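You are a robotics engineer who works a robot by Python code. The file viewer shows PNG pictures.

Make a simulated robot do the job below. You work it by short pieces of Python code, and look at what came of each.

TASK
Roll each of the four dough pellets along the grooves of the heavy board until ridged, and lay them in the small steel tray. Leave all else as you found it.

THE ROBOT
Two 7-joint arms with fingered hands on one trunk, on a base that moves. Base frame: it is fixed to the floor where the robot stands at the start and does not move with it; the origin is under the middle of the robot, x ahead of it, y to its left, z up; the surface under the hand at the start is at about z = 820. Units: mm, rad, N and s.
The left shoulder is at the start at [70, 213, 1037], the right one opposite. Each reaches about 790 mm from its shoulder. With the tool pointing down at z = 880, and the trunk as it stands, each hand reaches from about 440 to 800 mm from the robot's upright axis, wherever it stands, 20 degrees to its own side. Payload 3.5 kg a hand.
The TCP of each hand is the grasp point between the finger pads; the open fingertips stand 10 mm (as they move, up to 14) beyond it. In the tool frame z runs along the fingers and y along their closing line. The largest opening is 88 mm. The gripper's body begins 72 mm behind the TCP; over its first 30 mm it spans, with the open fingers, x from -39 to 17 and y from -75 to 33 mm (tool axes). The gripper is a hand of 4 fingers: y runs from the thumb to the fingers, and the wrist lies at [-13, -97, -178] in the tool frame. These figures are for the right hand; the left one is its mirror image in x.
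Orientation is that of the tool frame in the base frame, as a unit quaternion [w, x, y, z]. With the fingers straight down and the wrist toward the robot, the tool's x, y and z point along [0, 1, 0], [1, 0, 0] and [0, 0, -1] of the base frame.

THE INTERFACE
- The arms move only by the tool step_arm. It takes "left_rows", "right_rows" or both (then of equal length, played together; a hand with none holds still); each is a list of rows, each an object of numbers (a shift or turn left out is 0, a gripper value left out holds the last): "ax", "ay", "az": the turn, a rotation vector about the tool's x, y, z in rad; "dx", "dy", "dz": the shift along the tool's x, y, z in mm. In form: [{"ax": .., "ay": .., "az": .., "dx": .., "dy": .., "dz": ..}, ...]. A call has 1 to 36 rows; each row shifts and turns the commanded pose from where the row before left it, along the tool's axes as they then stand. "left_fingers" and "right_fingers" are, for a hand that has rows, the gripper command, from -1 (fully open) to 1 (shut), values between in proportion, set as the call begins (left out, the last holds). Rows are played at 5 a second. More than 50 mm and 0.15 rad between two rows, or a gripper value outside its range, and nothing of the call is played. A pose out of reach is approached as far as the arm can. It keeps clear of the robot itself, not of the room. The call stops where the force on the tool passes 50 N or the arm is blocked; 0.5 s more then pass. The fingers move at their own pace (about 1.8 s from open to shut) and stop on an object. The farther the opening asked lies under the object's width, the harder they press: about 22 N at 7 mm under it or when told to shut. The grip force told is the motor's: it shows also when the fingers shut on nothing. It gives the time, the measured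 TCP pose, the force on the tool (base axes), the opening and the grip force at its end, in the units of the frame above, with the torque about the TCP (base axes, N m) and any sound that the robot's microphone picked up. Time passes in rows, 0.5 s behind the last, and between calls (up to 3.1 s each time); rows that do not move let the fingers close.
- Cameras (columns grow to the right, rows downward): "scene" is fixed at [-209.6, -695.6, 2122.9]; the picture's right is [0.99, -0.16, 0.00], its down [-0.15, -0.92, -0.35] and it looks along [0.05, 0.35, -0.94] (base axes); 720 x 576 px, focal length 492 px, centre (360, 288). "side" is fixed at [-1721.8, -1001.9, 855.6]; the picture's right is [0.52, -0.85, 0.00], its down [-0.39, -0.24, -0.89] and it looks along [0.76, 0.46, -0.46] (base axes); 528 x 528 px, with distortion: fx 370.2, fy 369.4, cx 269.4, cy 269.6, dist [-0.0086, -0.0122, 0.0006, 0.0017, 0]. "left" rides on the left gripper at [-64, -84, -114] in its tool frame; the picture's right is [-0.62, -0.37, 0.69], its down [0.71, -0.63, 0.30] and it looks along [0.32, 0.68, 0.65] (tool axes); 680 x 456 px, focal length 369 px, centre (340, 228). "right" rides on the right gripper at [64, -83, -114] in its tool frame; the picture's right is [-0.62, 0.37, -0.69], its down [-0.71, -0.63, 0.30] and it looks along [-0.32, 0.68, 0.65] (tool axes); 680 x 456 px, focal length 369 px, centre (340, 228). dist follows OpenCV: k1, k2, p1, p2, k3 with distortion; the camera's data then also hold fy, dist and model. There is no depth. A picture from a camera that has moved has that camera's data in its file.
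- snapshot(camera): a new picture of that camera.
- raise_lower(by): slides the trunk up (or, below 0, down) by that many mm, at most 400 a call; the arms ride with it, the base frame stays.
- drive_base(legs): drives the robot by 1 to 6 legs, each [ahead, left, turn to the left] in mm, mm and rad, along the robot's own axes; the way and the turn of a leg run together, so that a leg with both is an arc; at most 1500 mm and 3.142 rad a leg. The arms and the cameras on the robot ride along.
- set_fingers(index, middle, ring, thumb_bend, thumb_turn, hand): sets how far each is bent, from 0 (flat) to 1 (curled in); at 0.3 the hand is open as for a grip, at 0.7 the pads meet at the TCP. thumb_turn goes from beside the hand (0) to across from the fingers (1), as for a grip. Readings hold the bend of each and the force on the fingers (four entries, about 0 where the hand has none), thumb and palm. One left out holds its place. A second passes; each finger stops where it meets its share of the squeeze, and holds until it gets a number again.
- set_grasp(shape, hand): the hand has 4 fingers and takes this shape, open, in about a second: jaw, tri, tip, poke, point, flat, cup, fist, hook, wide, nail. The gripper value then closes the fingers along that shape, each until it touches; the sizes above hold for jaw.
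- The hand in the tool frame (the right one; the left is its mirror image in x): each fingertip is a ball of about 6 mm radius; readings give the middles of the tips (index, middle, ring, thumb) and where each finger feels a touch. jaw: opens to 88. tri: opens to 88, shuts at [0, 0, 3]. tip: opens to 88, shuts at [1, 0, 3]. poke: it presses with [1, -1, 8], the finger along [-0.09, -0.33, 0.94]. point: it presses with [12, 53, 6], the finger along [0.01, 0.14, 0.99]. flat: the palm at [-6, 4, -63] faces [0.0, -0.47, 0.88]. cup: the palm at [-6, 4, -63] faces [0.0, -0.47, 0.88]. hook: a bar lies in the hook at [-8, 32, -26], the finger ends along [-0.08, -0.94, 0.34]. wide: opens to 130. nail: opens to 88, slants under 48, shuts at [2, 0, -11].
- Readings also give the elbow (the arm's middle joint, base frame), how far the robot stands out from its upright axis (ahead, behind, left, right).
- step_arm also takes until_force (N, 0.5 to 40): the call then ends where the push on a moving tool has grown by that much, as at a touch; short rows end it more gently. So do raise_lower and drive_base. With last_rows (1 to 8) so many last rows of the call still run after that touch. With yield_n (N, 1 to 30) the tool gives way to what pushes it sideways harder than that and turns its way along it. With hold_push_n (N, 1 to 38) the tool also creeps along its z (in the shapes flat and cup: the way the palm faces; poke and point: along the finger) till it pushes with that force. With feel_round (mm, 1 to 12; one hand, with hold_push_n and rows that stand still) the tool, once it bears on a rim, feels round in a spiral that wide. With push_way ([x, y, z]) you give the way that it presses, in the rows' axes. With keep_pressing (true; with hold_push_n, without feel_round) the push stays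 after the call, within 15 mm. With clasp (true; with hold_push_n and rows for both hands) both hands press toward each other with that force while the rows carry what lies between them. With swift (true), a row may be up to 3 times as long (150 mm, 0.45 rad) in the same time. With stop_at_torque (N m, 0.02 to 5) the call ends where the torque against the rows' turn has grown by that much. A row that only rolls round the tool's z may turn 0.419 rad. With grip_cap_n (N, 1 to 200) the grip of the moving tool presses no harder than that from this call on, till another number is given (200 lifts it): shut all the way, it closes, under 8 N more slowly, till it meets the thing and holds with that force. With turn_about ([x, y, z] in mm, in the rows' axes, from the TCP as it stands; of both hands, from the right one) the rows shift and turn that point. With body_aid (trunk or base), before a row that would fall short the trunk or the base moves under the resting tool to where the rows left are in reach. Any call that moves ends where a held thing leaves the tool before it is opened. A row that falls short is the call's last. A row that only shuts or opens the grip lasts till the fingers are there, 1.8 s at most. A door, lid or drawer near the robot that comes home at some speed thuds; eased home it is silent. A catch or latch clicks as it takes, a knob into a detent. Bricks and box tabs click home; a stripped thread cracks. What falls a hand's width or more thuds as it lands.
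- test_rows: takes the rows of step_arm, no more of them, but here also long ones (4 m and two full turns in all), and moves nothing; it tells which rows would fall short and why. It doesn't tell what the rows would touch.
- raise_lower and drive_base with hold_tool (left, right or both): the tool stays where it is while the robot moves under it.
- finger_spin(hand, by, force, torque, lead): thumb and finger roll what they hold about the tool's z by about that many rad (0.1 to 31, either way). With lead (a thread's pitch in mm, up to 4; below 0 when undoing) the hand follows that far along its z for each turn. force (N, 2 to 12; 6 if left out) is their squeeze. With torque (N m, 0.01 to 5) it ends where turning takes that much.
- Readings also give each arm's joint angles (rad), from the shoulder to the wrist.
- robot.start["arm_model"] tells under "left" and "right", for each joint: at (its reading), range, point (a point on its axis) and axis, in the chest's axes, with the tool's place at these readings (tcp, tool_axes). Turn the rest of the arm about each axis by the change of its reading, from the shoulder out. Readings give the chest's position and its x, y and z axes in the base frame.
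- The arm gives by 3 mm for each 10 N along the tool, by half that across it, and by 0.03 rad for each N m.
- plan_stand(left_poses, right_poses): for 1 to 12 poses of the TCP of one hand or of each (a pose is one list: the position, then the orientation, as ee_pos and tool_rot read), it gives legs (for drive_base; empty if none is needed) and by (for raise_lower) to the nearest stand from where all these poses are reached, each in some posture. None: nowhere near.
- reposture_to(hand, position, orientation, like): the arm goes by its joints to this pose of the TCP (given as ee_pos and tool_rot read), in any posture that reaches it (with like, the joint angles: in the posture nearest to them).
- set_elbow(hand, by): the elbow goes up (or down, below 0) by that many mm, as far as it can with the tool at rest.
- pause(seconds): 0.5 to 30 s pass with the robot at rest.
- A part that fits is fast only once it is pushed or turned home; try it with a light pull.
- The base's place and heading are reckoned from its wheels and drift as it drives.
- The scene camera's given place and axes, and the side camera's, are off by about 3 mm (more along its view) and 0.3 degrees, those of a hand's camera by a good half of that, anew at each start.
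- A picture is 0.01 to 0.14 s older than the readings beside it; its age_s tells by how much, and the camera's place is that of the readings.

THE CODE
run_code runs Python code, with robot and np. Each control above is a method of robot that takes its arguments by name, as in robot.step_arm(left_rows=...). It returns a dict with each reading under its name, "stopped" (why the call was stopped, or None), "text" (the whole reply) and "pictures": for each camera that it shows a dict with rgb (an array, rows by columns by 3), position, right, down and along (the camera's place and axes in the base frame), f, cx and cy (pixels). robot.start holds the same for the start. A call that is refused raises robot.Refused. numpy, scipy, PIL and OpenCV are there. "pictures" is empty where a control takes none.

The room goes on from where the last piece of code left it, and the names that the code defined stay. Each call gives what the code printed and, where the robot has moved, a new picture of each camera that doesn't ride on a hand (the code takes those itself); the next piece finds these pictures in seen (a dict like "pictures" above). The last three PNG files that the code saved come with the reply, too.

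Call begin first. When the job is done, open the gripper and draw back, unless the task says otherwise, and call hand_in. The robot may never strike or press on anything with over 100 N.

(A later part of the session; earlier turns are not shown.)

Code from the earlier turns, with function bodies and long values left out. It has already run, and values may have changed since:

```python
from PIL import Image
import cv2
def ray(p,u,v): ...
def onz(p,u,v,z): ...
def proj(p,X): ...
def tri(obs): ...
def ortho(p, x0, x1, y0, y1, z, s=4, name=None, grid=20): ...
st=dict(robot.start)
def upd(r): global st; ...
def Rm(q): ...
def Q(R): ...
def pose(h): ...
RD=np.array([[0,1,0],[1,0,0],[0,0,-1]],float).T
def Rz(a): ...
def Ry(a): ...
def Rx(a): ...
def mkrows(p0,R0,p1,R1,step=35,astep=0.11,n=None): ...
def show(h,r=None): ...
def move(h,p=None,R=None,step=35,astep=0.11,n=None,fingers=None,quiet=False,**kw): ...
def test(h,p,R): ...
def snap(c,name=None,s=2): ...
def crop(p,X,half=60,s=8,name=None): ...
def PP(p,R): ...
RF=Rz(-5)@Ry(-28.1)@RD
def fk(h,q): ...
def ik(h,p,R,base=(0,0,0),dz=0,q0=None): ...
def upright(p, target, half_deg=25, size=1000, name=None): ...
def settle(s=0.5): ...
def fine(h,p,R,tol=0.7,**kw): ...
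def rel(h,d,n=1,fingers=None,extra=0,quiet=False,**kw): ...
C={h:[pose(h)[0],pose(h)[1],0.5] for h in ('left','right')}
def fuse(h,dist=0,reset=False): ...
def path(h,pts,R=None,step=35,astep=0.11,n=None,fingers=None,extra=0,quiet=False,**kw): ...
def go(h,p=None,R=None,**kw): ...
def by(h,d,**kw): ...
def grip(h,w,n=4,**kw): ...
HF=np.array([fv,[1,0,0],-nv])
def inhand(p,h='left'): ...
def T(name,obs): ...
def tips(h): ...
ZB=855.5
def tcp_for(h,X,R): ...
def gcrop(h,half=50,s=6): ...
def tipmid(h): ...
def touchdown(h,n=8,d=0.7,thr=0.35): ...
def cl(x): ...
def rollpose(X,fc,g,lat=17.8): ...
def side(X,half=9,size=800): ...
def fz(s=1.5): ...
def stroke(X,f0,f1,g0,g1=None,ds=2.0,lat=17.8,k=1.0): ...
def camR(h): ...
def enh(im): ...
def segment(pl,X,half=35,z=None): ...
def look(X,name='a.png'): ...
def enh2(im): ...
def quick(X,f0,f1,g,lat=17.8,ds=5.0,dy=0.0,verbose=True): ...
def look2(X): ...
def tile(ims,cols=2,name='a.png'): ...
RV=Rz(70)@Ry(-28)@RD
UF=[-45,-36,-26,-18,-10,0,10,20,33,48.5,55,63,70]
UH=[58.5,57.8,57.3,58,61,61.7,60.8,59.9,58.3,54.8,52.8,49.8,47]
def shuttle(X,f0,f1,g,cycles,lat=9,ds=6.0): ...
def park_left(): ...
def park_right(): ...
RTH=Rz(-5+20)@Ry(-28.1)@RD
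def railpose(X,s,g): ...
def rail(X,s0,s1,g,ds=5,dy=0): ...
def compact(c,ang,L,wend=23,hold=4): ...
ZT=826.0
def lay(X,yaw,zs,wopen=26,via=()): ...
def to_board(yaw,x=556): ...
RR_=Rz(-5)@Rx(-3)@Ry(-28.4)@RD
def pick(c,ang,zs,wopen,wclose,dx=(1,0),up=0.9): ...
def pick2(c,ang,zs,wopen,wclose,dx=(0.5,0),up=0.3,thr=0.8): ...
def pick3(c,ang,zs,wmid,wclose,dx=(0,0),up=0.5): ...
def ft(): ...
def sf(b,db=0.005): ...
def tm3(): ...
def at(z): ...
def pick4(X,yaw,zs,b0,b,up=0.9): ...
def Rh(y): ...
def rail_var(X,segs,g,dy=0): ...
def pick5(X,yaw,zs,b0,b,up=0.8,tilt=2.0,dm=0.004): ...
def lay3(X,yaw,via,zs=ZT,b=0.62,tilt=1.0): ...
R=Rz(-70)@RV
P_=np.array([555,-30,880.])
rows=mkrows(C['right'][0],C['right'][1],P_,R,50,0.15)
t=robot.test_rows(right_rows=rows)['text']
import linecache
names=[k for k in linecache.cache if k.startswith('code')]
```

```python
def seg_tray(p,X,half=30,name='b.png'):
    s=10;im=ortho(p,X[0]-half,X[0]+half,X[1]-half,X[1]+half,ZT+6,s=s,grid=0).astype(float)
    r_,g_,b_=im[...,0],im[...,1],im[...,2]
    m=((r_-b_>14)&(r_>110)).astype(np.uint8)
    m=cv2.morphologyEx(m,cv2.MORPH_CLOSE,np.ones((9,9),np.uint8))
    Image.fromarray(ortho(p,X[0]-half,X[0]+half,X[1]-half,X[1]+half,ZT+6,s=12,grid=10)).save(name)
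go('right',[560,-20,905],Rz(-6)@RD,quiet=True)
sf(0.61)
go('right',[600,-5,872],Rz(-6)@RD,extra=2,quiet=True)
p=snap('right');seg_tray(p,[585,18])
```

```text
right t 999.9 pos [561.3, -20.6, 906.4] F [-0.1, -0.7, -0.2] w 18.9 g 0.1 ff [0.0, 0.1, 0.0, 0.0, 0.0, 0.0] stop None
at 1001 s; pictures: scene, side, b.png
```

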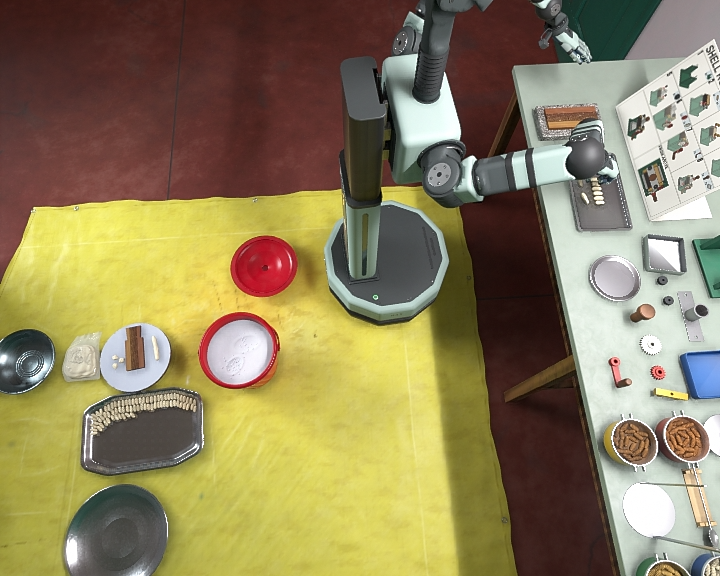

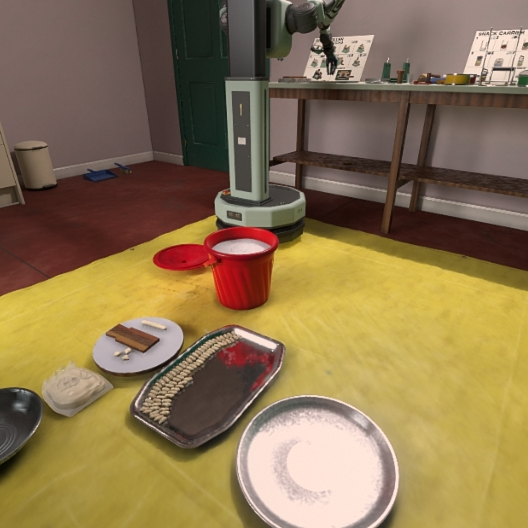

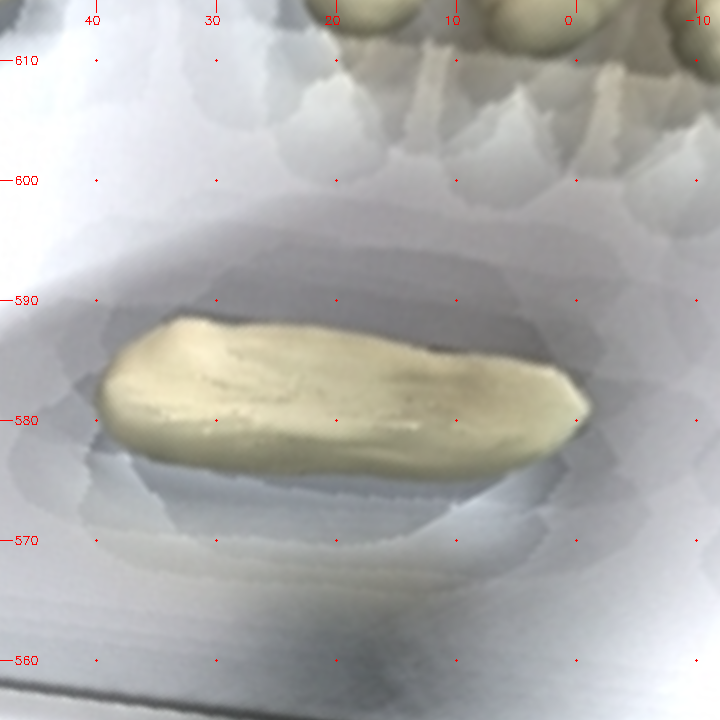

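```python
r=pick5([581.7,19.8],-3.5,ZT,0.65,0.675)
```

```text
touch [831.81 832.29 882.27 834.37] [0.0, 0.0, 0.0, 0.0, 0.1, 0.0] 6
right t 1009.5 pos [583.7, 20.6, 835.8] F [-0.4, -0.1, 0.4] w 11.1 g 0.1 ff [0.0, 0.0, 0.0, 0.0, 0.0, 0.0] stop None
right t 1010.4 pos [583.6, 20.6, 835.8] F [-0.3, 0.0, -0.7] w 5.9 g 0.0 ff [0.1, 0.1, 0.0, 0.0, 0.0, 0.0] stop None
fingers [0.66, 0.67, 0.95, 0.66, 1.0] [[4.9, 10.2, 3.5], [-9.1, 9.9, 3.1], [-21.2, -5.4, -46.8], [1.5, -10.9, 2.6]] [('right_gripper_width', 5.9)]
[832.3  832.67 882.99 833.84]
right t 1011.8 pos [583.4, 20.4, 846.6] F [0.6, -0.4, 0.1] w 6.2 g 0.0 ff [0.1, 0.1, 0.0, 0.1, 0.1, 0.1] stop None
   est [583.3  20.7 846.2]
at 1012 s; pictures: scene, side, c.png
```

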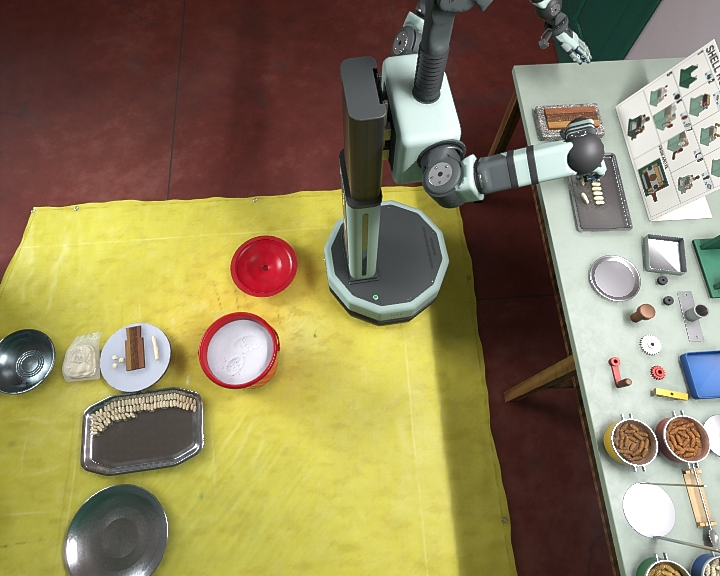

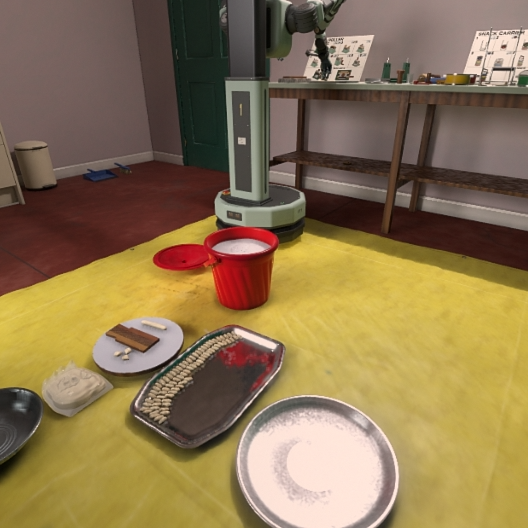

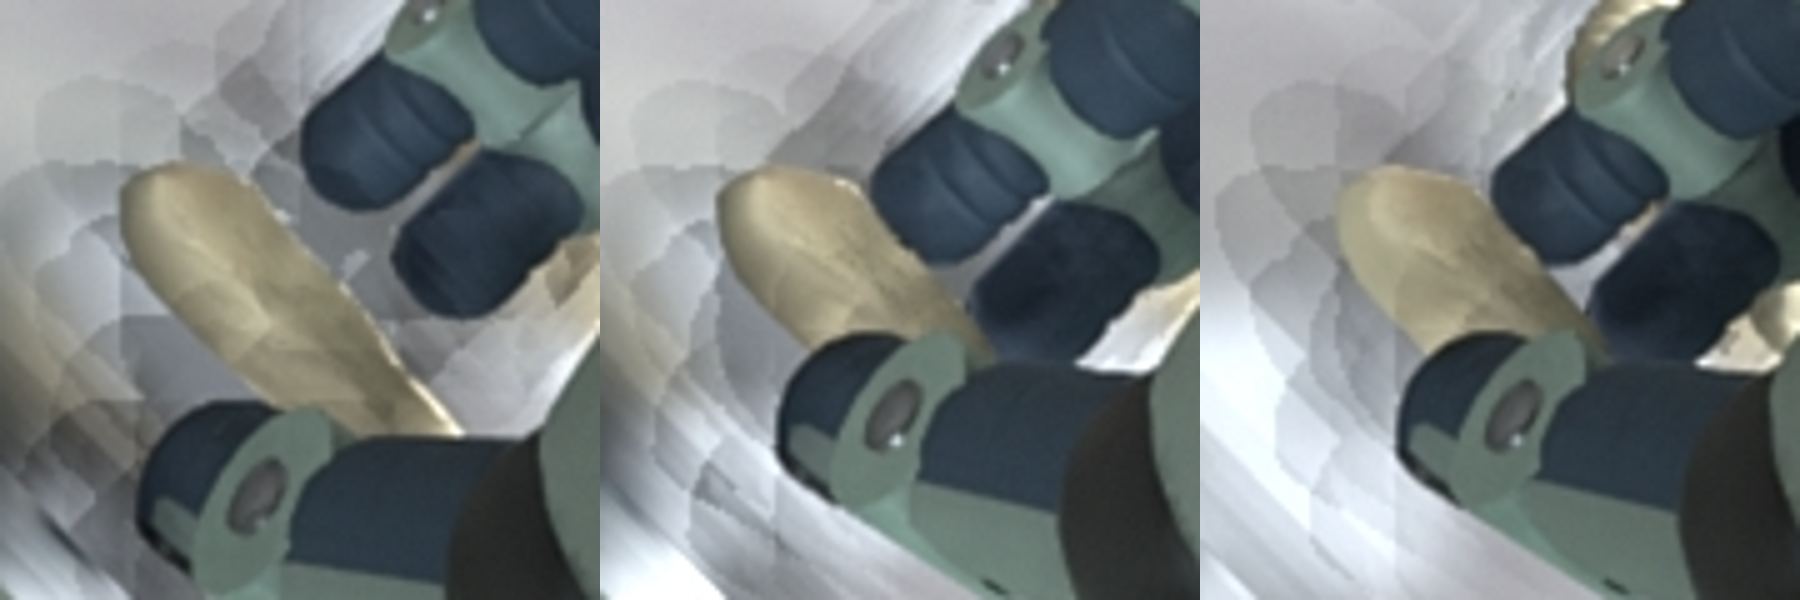

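```python
upd(robot.set_fingers(thumb_bend=0.674,hand='right'))
def back_to_board(yaw=-5):
    by('right',[0,0,18],step=5,quiet=True)
    return lay3([557,cl(557)],yaw,[([578,110,876],Rz(yaw)@Ry(2)@RD,16),([562,190,884],Rz(yaw)@Ry(2)@RD,16)],zs=ZB+0.7,b=0.60)
def rlook(X,name='b.png'):
    go('right',[X[0]+2,X[1]-16,902],Rz(3)@RD,extra=2,quiet=True)
    p=snap('right');rs=segment(p,X)
    Image.fromarray(ortho(p,X[0]-22,X[0]+22,X[1]-32,X[1]+32,ZB+6.5,s=12,grid=10)).save(name);return rs
def compact2(c,ang,L,bs,dwell=2.0):
    R=Rz(ang)@Ry(0.5)@RD
    go('right',[c[0]+5,c[1]-15,905],R,quiet=True)
    b0=float(np.interp(L+9,[20,33.4,44.6,60],[0.60,0.54,0.49,0.42]));sf(b0)
    at=lambda z: np.array([*c,z])-R@np.array([-1.0,-0.5,3.2])
    go('right',at(ZB+36),R,quiet=True)
    go('right',at(ZB+24),R,step=10,extra=2,quiet=True)
    go('right',at(ZB+10),R,step=6,extra=2,quiet=True)
    touchdown('right',6,d=0.5,thr=0.35)
    by('right',[0,0,1.0],extra=1,quiet=True)
    ims=[gcrop('right',75,3)]
    for b in bs:
        sf(b);settle(dwell);ims.append(gcrop('right',75,3))
    sf(b0+0.03);settle(1);ims.append(gcrop('right',75,3))
    by('right',[0,0,30],step=8,quiet=True)
    tile(ims,3,'c.png')
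back_to_board()
rs=rlook([557,241])
```

```text
right t 1020.1 pos [558.7, 241.9, 868.5] F [0.5, 0.3, 0.2] w 6.1 g 0.1 ff [0.0, 0.1, 0.1, 0.0, 0.0, 0.1] stop None
   est [558.3 241.9 868.8]
right t 1021.4 pos [558.7, 241.8, 868.5] F [-0.5, 0.5, 0.6] w 19.7 g 0.0 ff [0.0, 0.0, 0.0, 0.0, 0.0, 0.1] stop None
pellet c [557.7 241. ] off centre line 0.1 axis 88.5 L 41.5 W 14.2
at 1024 s; pictures: scene, side, c.png, b.png
```

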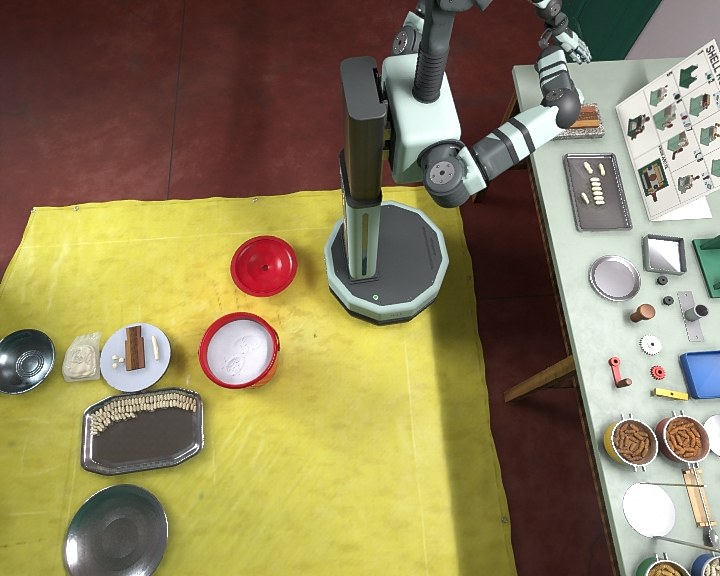

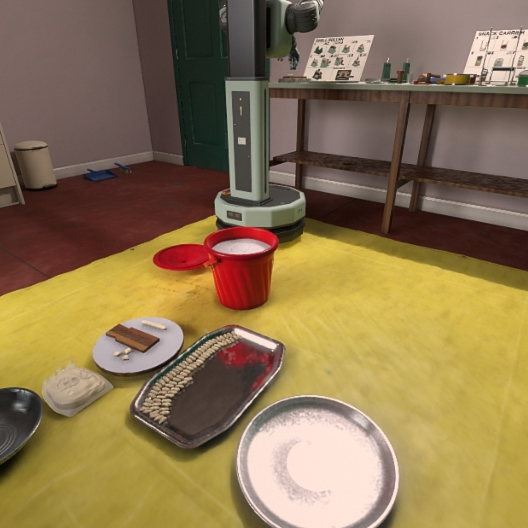

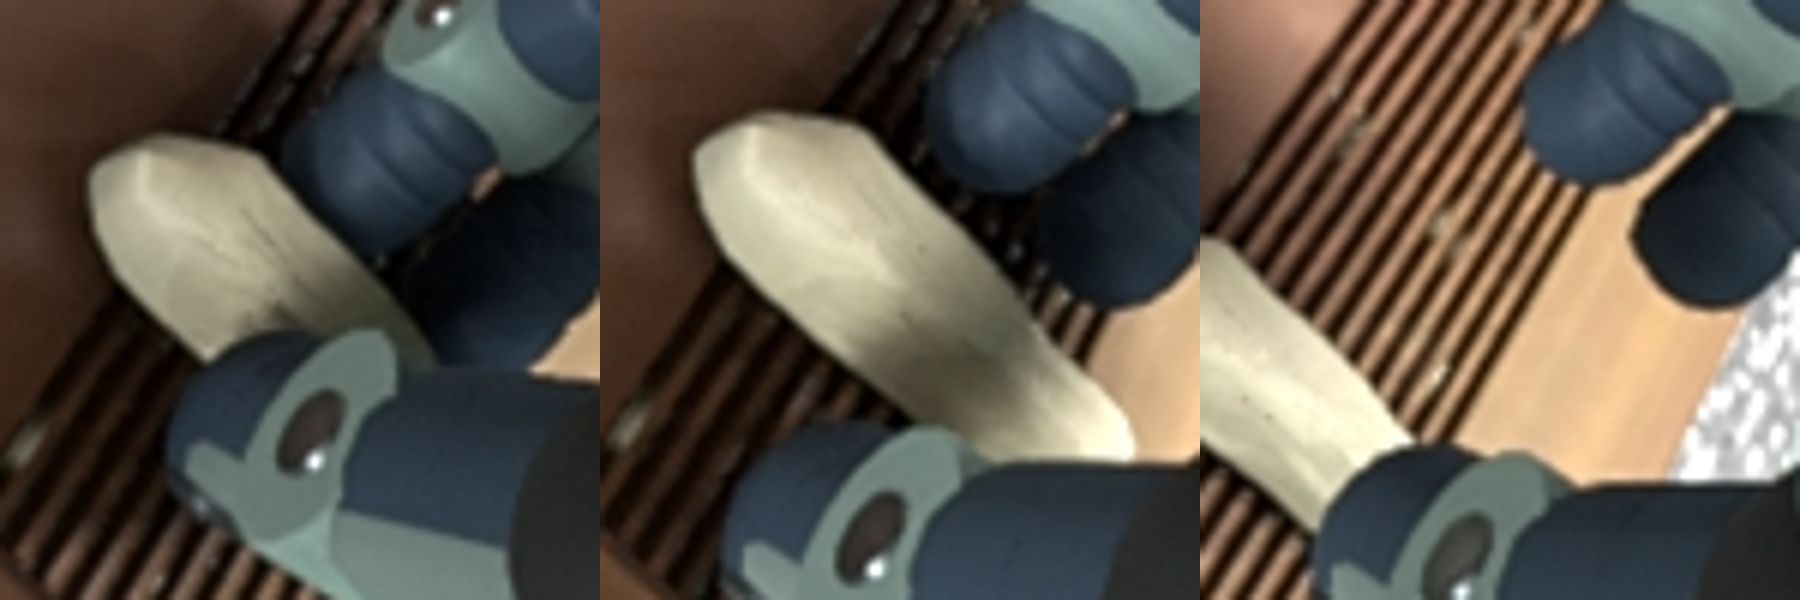

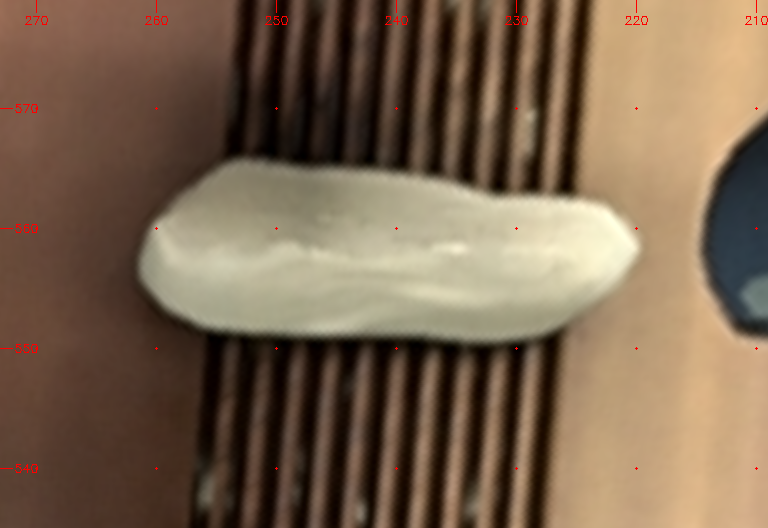

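```python
compact2(rs[0]+[-0.3,0],rs[1],rs[2],[0.53,0.56,0.585,0.60])
rs=rlook(rs[0])
```

```text
right t 1028.1 pos [562.7, 225.7, 904.8] F [0.3, 0.2, -1.0] w 47.1 g 0.0 ff [0.0, 0.0, 0.0, 0.0, 0.0, 0.0] stop None
touch [863.33 863.53 913.88 864.15] [0.0, 0.6, 0.0, 0.1, 0.1, 0.0] 2
right t 1034.0 pos [555.6, 239.6, 868.8] F [-1.1, 0.2, -0.2] w 36.6 g 0.0 ff [0.0, 0.0, 0.1, 0.1, 0.0, 0.1] stop None
right t 1036.9 pos [555.6, 239.6, 868.8] F [0.3, 0.4, 0.2] w 29.7 g 0.1 ff [0.0, 0.1, 0.1, 0.0, 0.1, 0.0] stop None
right t 1039.8 pos [555.6, 239.6, 868.8] F [0.5, -0.4, -0.5] w 26.6 g 0.0 ff [0.0, 0.1, 0.0, 0.0, 0.1, 0.0] stop None
right t 1042.7 pos [555.6, 239.6, 868.8] F [0.3, -0.3, -0.1] w 21.6 g 0.1 ff [0.0, 0.0, 0.0, 0.1, 0.0, 0.1] stop None
right t 1046.0 pos [555.6, 239.6, 868.8] F [-1.0, -0.3, 0.3] w 39.4 g 0.0 ff [0.0, 0.0, 0.0, 0.0, 0.0, 0.1] stop None
pellet c [559. 238.] off centre line -2.8 axis 88.3 L 35.2 W 16.2
at 1051 s; pictures: scene, side, c.png, b.png
```

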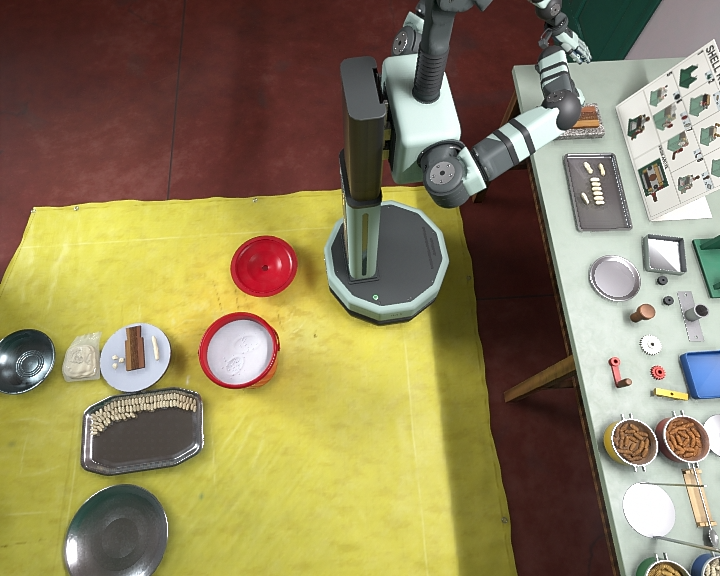

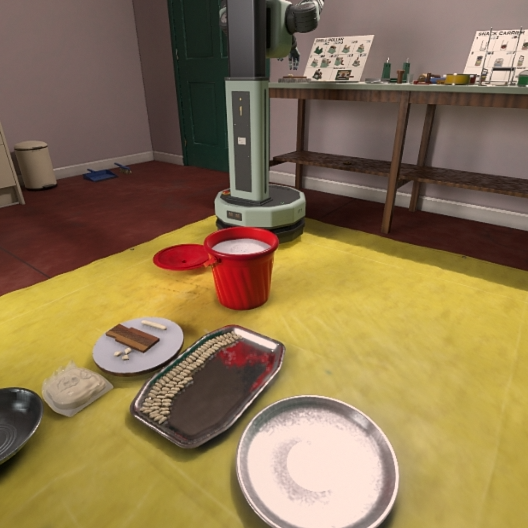

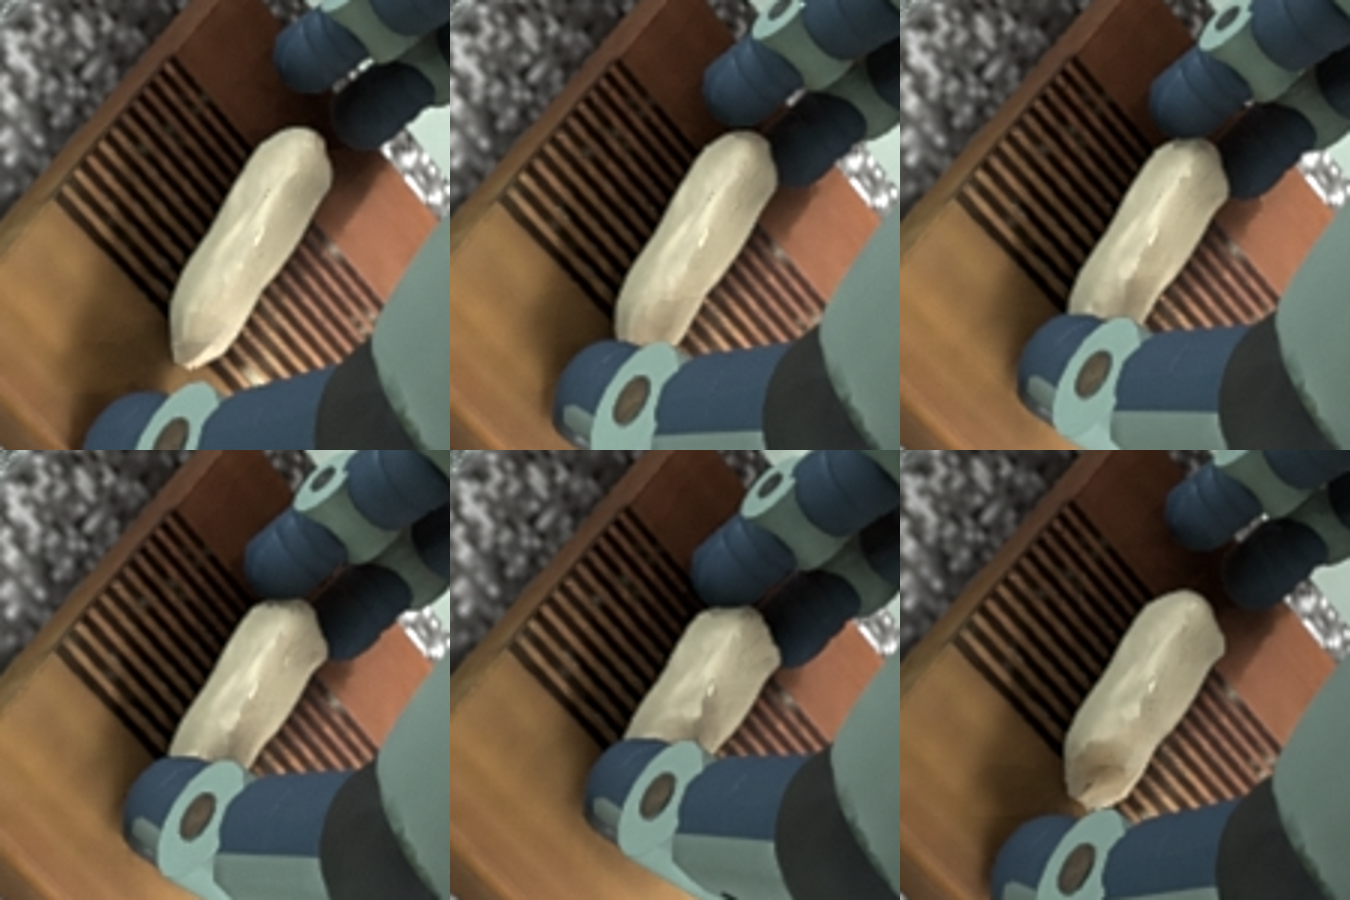

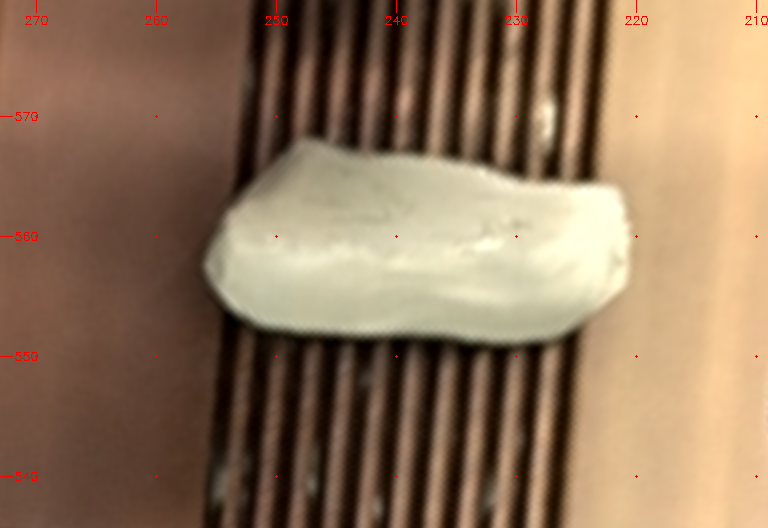

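```python
park_right()
go('left',[580,290,920],Rz(-15)@RD,quiet=True)
res,pl,ps=look(rs[0])
X=rail(res[0],80,8,7.5,ds=10,dy=1.0)
res,pl,ps=look(X)
```

```text
pellet c [556.6 240.7] off centre line -0.3 axis 84.4 L 36.3 W 15.6
F [0.4, 0.2, 1.1] [0.0, 0.1, 0.1, 0.0, 0.1, 0.0] [-0.   2.1 -1.6] None
pellet c [636. 235.] off centre line 0.9 axis 82.9 L 42.7 W 15.4
at 1068 s; pictures: scene, side, a.png
```

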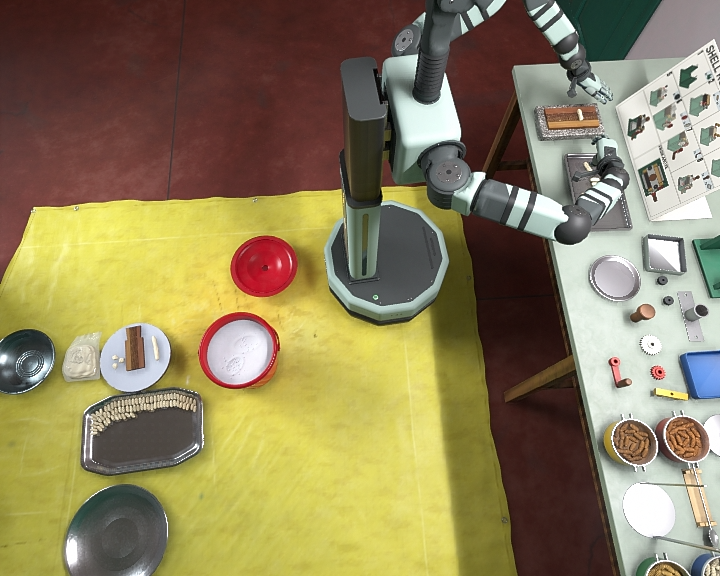

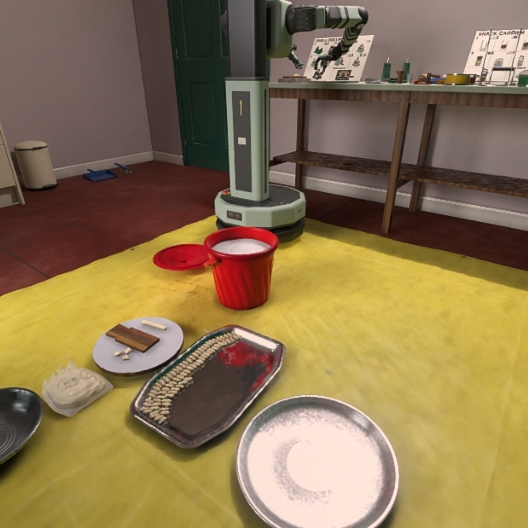

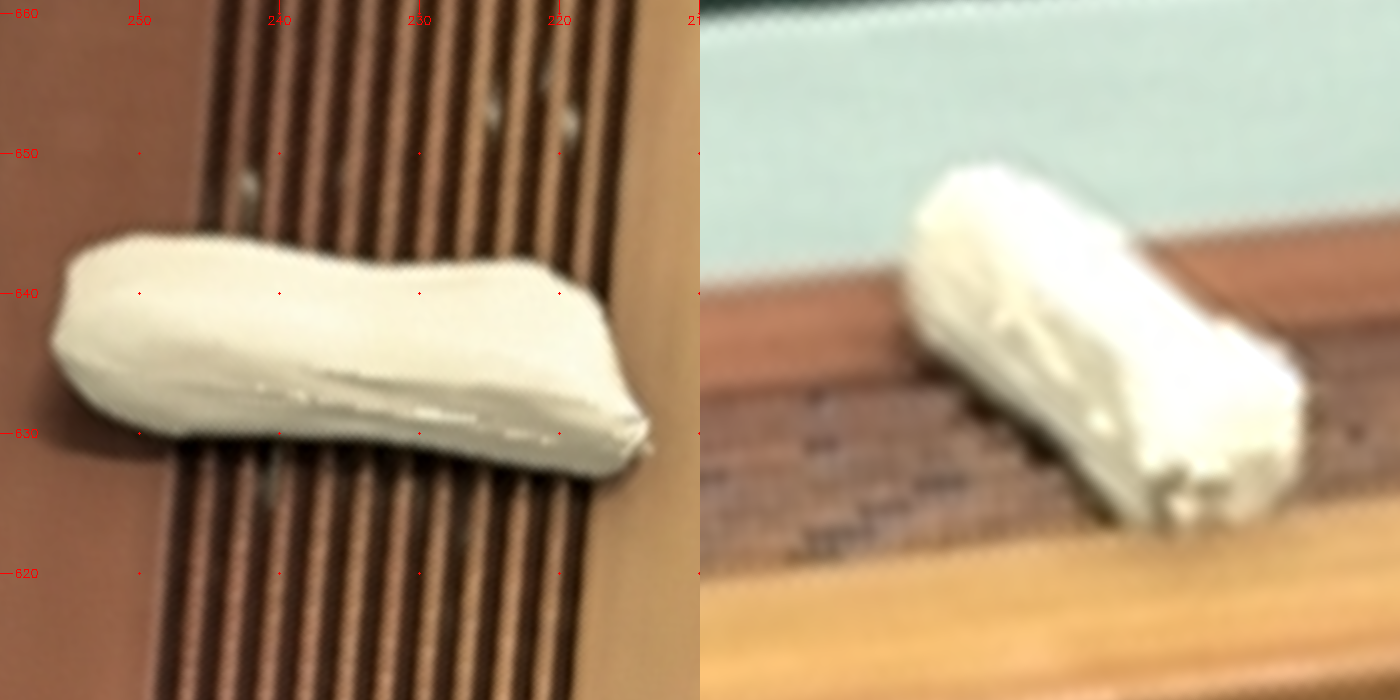

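```python
X=rail(res[0],8,78,5.8,ds=10,dy=-1.0)
res,pl,ps=look(X)
```

```text
F [-0.3, 0.6, 1.9] [0.0, 0.0, 0.1, 0.1, 0.1, 0.0] [-0.8  0.4  1.4] None
pellet c [559.5 240.3] off centre line -0.5 axis 92.8 L 46.1 W 13.1
at 1075 s; pictures: scene, side, a.png
```

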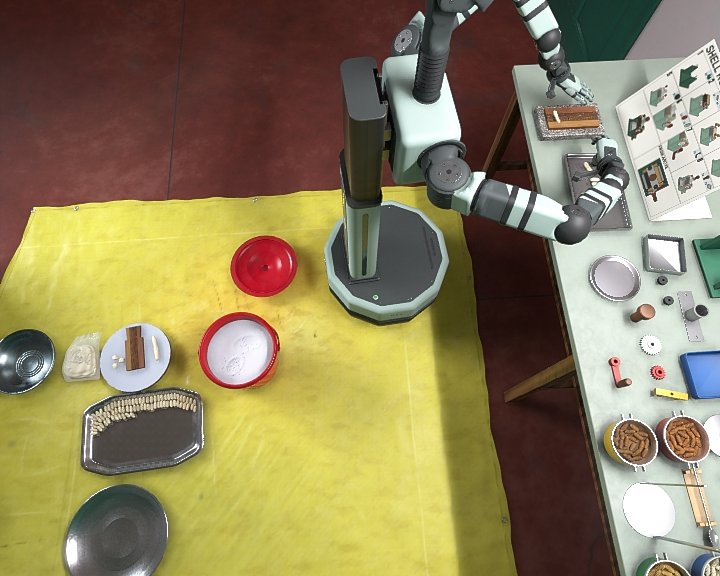

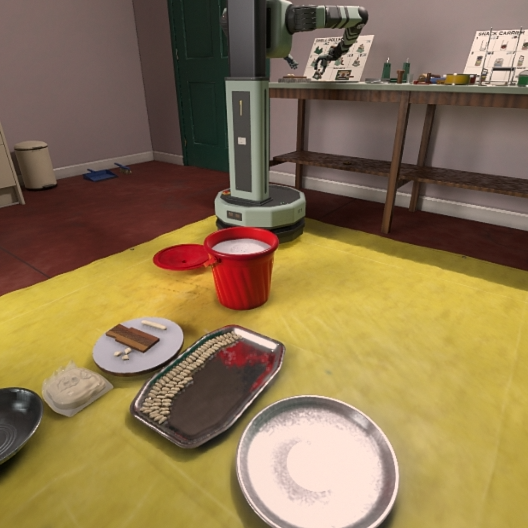

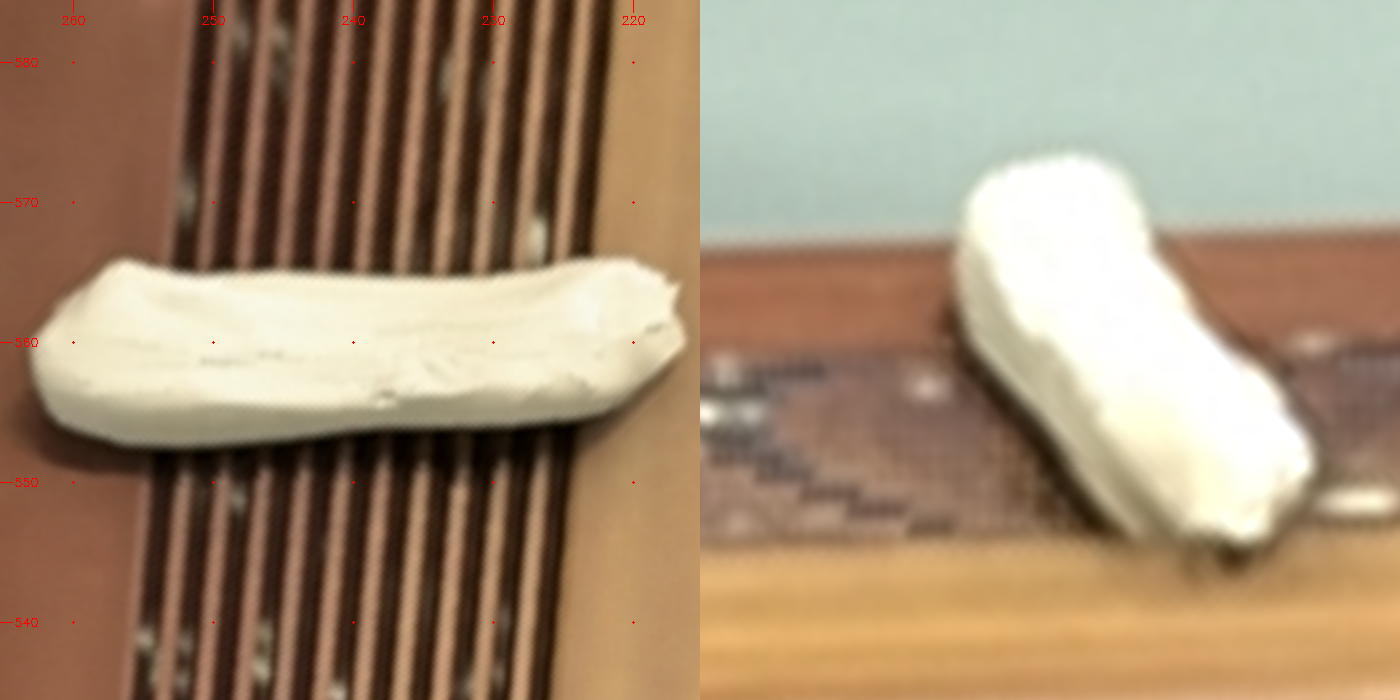

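```python
park_left()
go('right',[600,120,920],Rz(60)@RD,quiet=True)
go('right',[570,170,920],Rz(10)@RD,quiet=True)
rs=rlook(res[0])
compact2(rs[0]+[-0.3,0],rs[1],rs[2],[0.52,0.55,0.58,0.60],dwell=2.5)
rs=rlook(rs[0])
```

```text
pellet c [562.7 239.1] off centre line -1.4 axis 93.7 L 47.1 W 13.7
right t 1086.5 pos [567.8, 224.1, 904.0] F [-0.5, 0.2, 0.3] w 56.8 g 0.0 ff [0.1, 0.0, 0.0, 0.1, 0.0, 0.1] stop None
touch [863.19 863.99 914.12 864.18] [0.0, 0.4, 0.1, 0.0, 0.0, 0.0] 2
right t 1092.4 pos [560.3, 239.5, 867.8] F [0.4, 0.7, 0.2] w 39.5 g 0.2 ff [0.0, 0.0, 0.0, 0.0, 0.1, 0.0] stop None
right t 1095.8 pos [560.3, 239.5, 867.8] F [-1.3, 0.2, -0.1] w 32.0 g 0.0 ff [0.1, 0.0, 0.1, 0.1, 0.1, 0.0] stop None
right t 1099.2 pos [560.2, 239.5, 867.8] F [-0.7, 0.6, 0.9] w 27.6 g 0.1 ff [0.1, 0.1, 0.1, 0.1, 0.0, 0.1] stop None
right t 1102.6 pos [560.3, 239.5, 867.8] F [0.6, 0.4, 0.4] w 22.2 g 0.0 ff [0.0, 0.0, 0.0, 0.1, 0.1, 0.0] stop None
right t 1106.4 pos [560.3, 239.5, 867.7] F [0.1, 0.0, -1.2] w 44.1 g 0.0 ff [0.1, 0.0, 0.1, 0.0, 0.0, 0.1] stop None
pellet c [563.9 237.4] off centre line -2.9 axis 93.0 L 36.7 W 15.6
at 1112 s; pictures: scene, side, c.png, b.png
```

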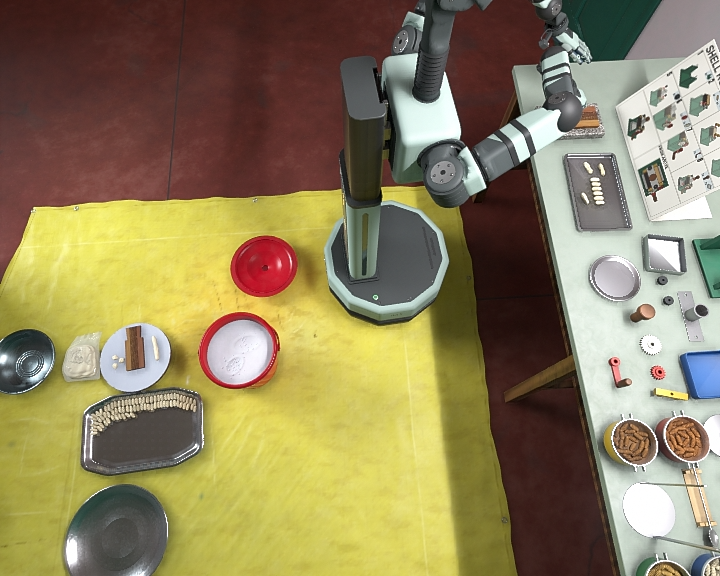

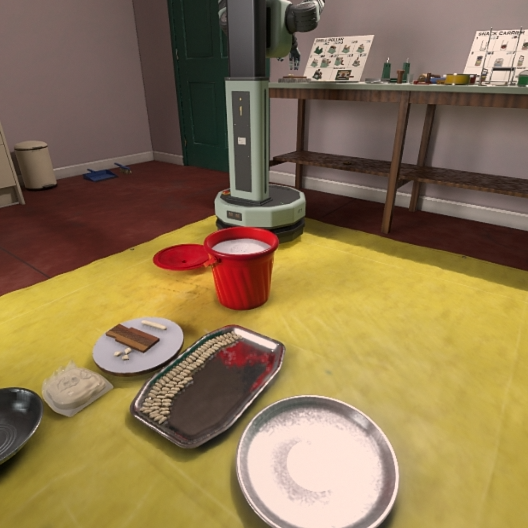

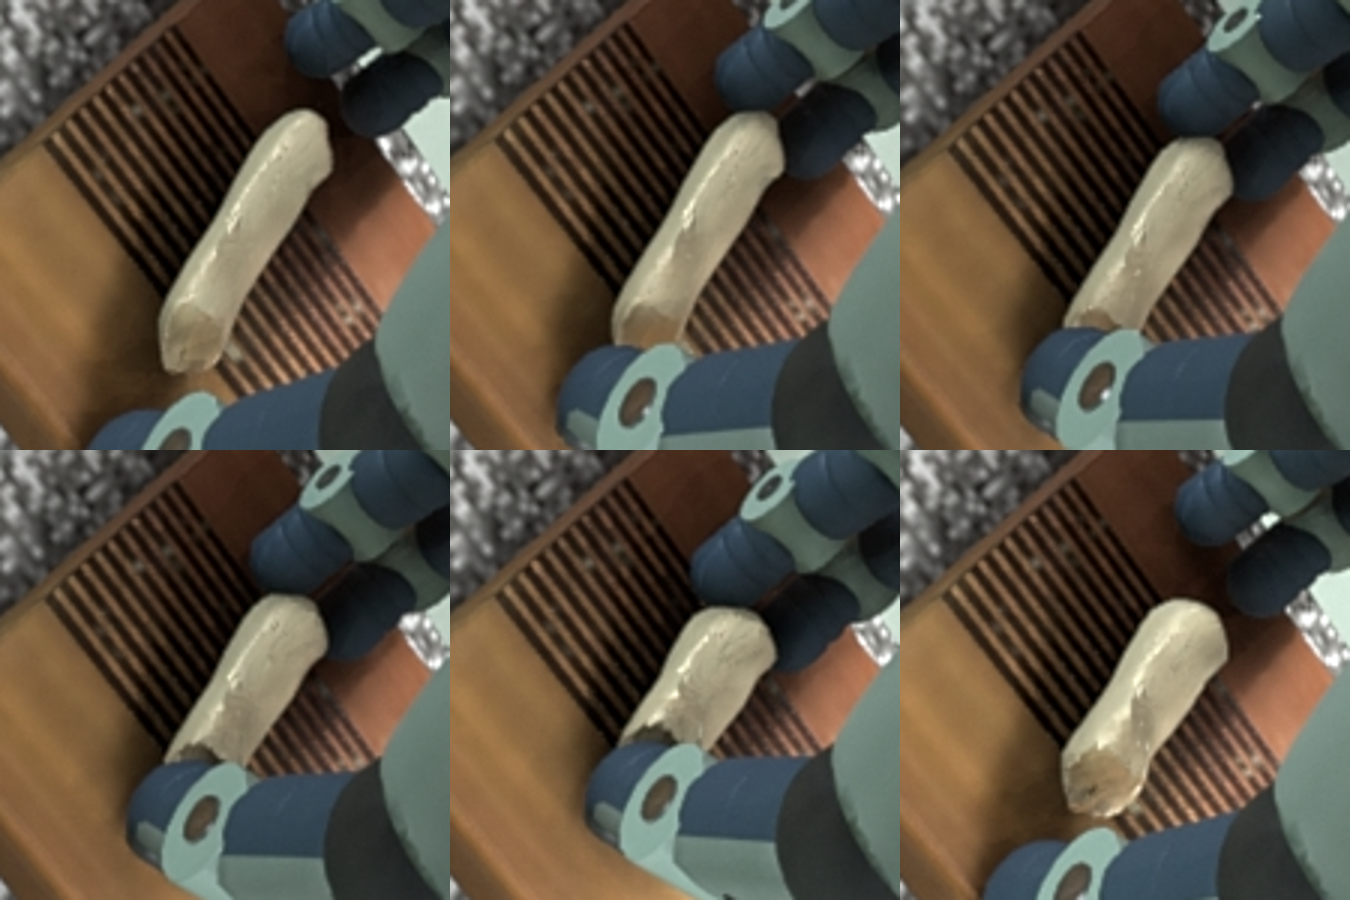

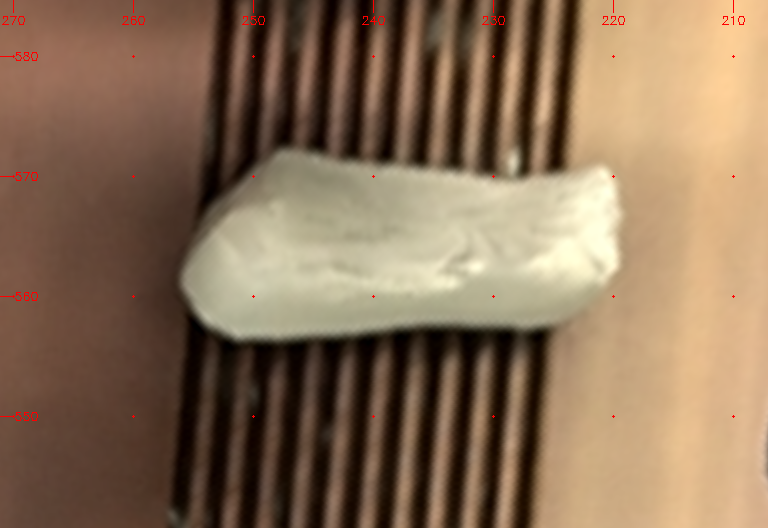

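```python
park_right()
go('left',[580,290,920],Rz(-15)@RD,quiet=True)
res,pl,ps=look(rs[0])
X=rail(res[0]+[0,5],78,12,10,ds=9,dy=0)
res,pl,ps=look(X-[0,5],'b.png')
if res is not None and res[0][0]<642 and abs(res[1]-85)<20:
    X=rail(res[0]+[0,-5],10,72,8.7,ds=9,dy=0)
    res,pl,ps=look(X+[0,5])
```

```text
pellet c [559.6 237.9] off centre line -2.9 axis 89.8 L 35.9 W 15.3
F [-0.3, 0.6, -0.5] [0.0, 0.0, 0.1, 0.0, 0.1, 0.0] [ 1.5  1.  -1.2] None
pellet c [630.1 231. ] off centre line -3.6 axis 88.5 L 39.4 W 14.8
F [0.6, -0.4, 1.3] [0.1, 0.1, 0.1, 0.0, 0.0, 0.0] [ 0.2 -0.4 -1.3] None
pellet c [567.  237.6] off centre line -2.5 axis 85.6 L 42.0 W 15.2
at 1135 s; pictures: scene, side, b.png, a.png
```

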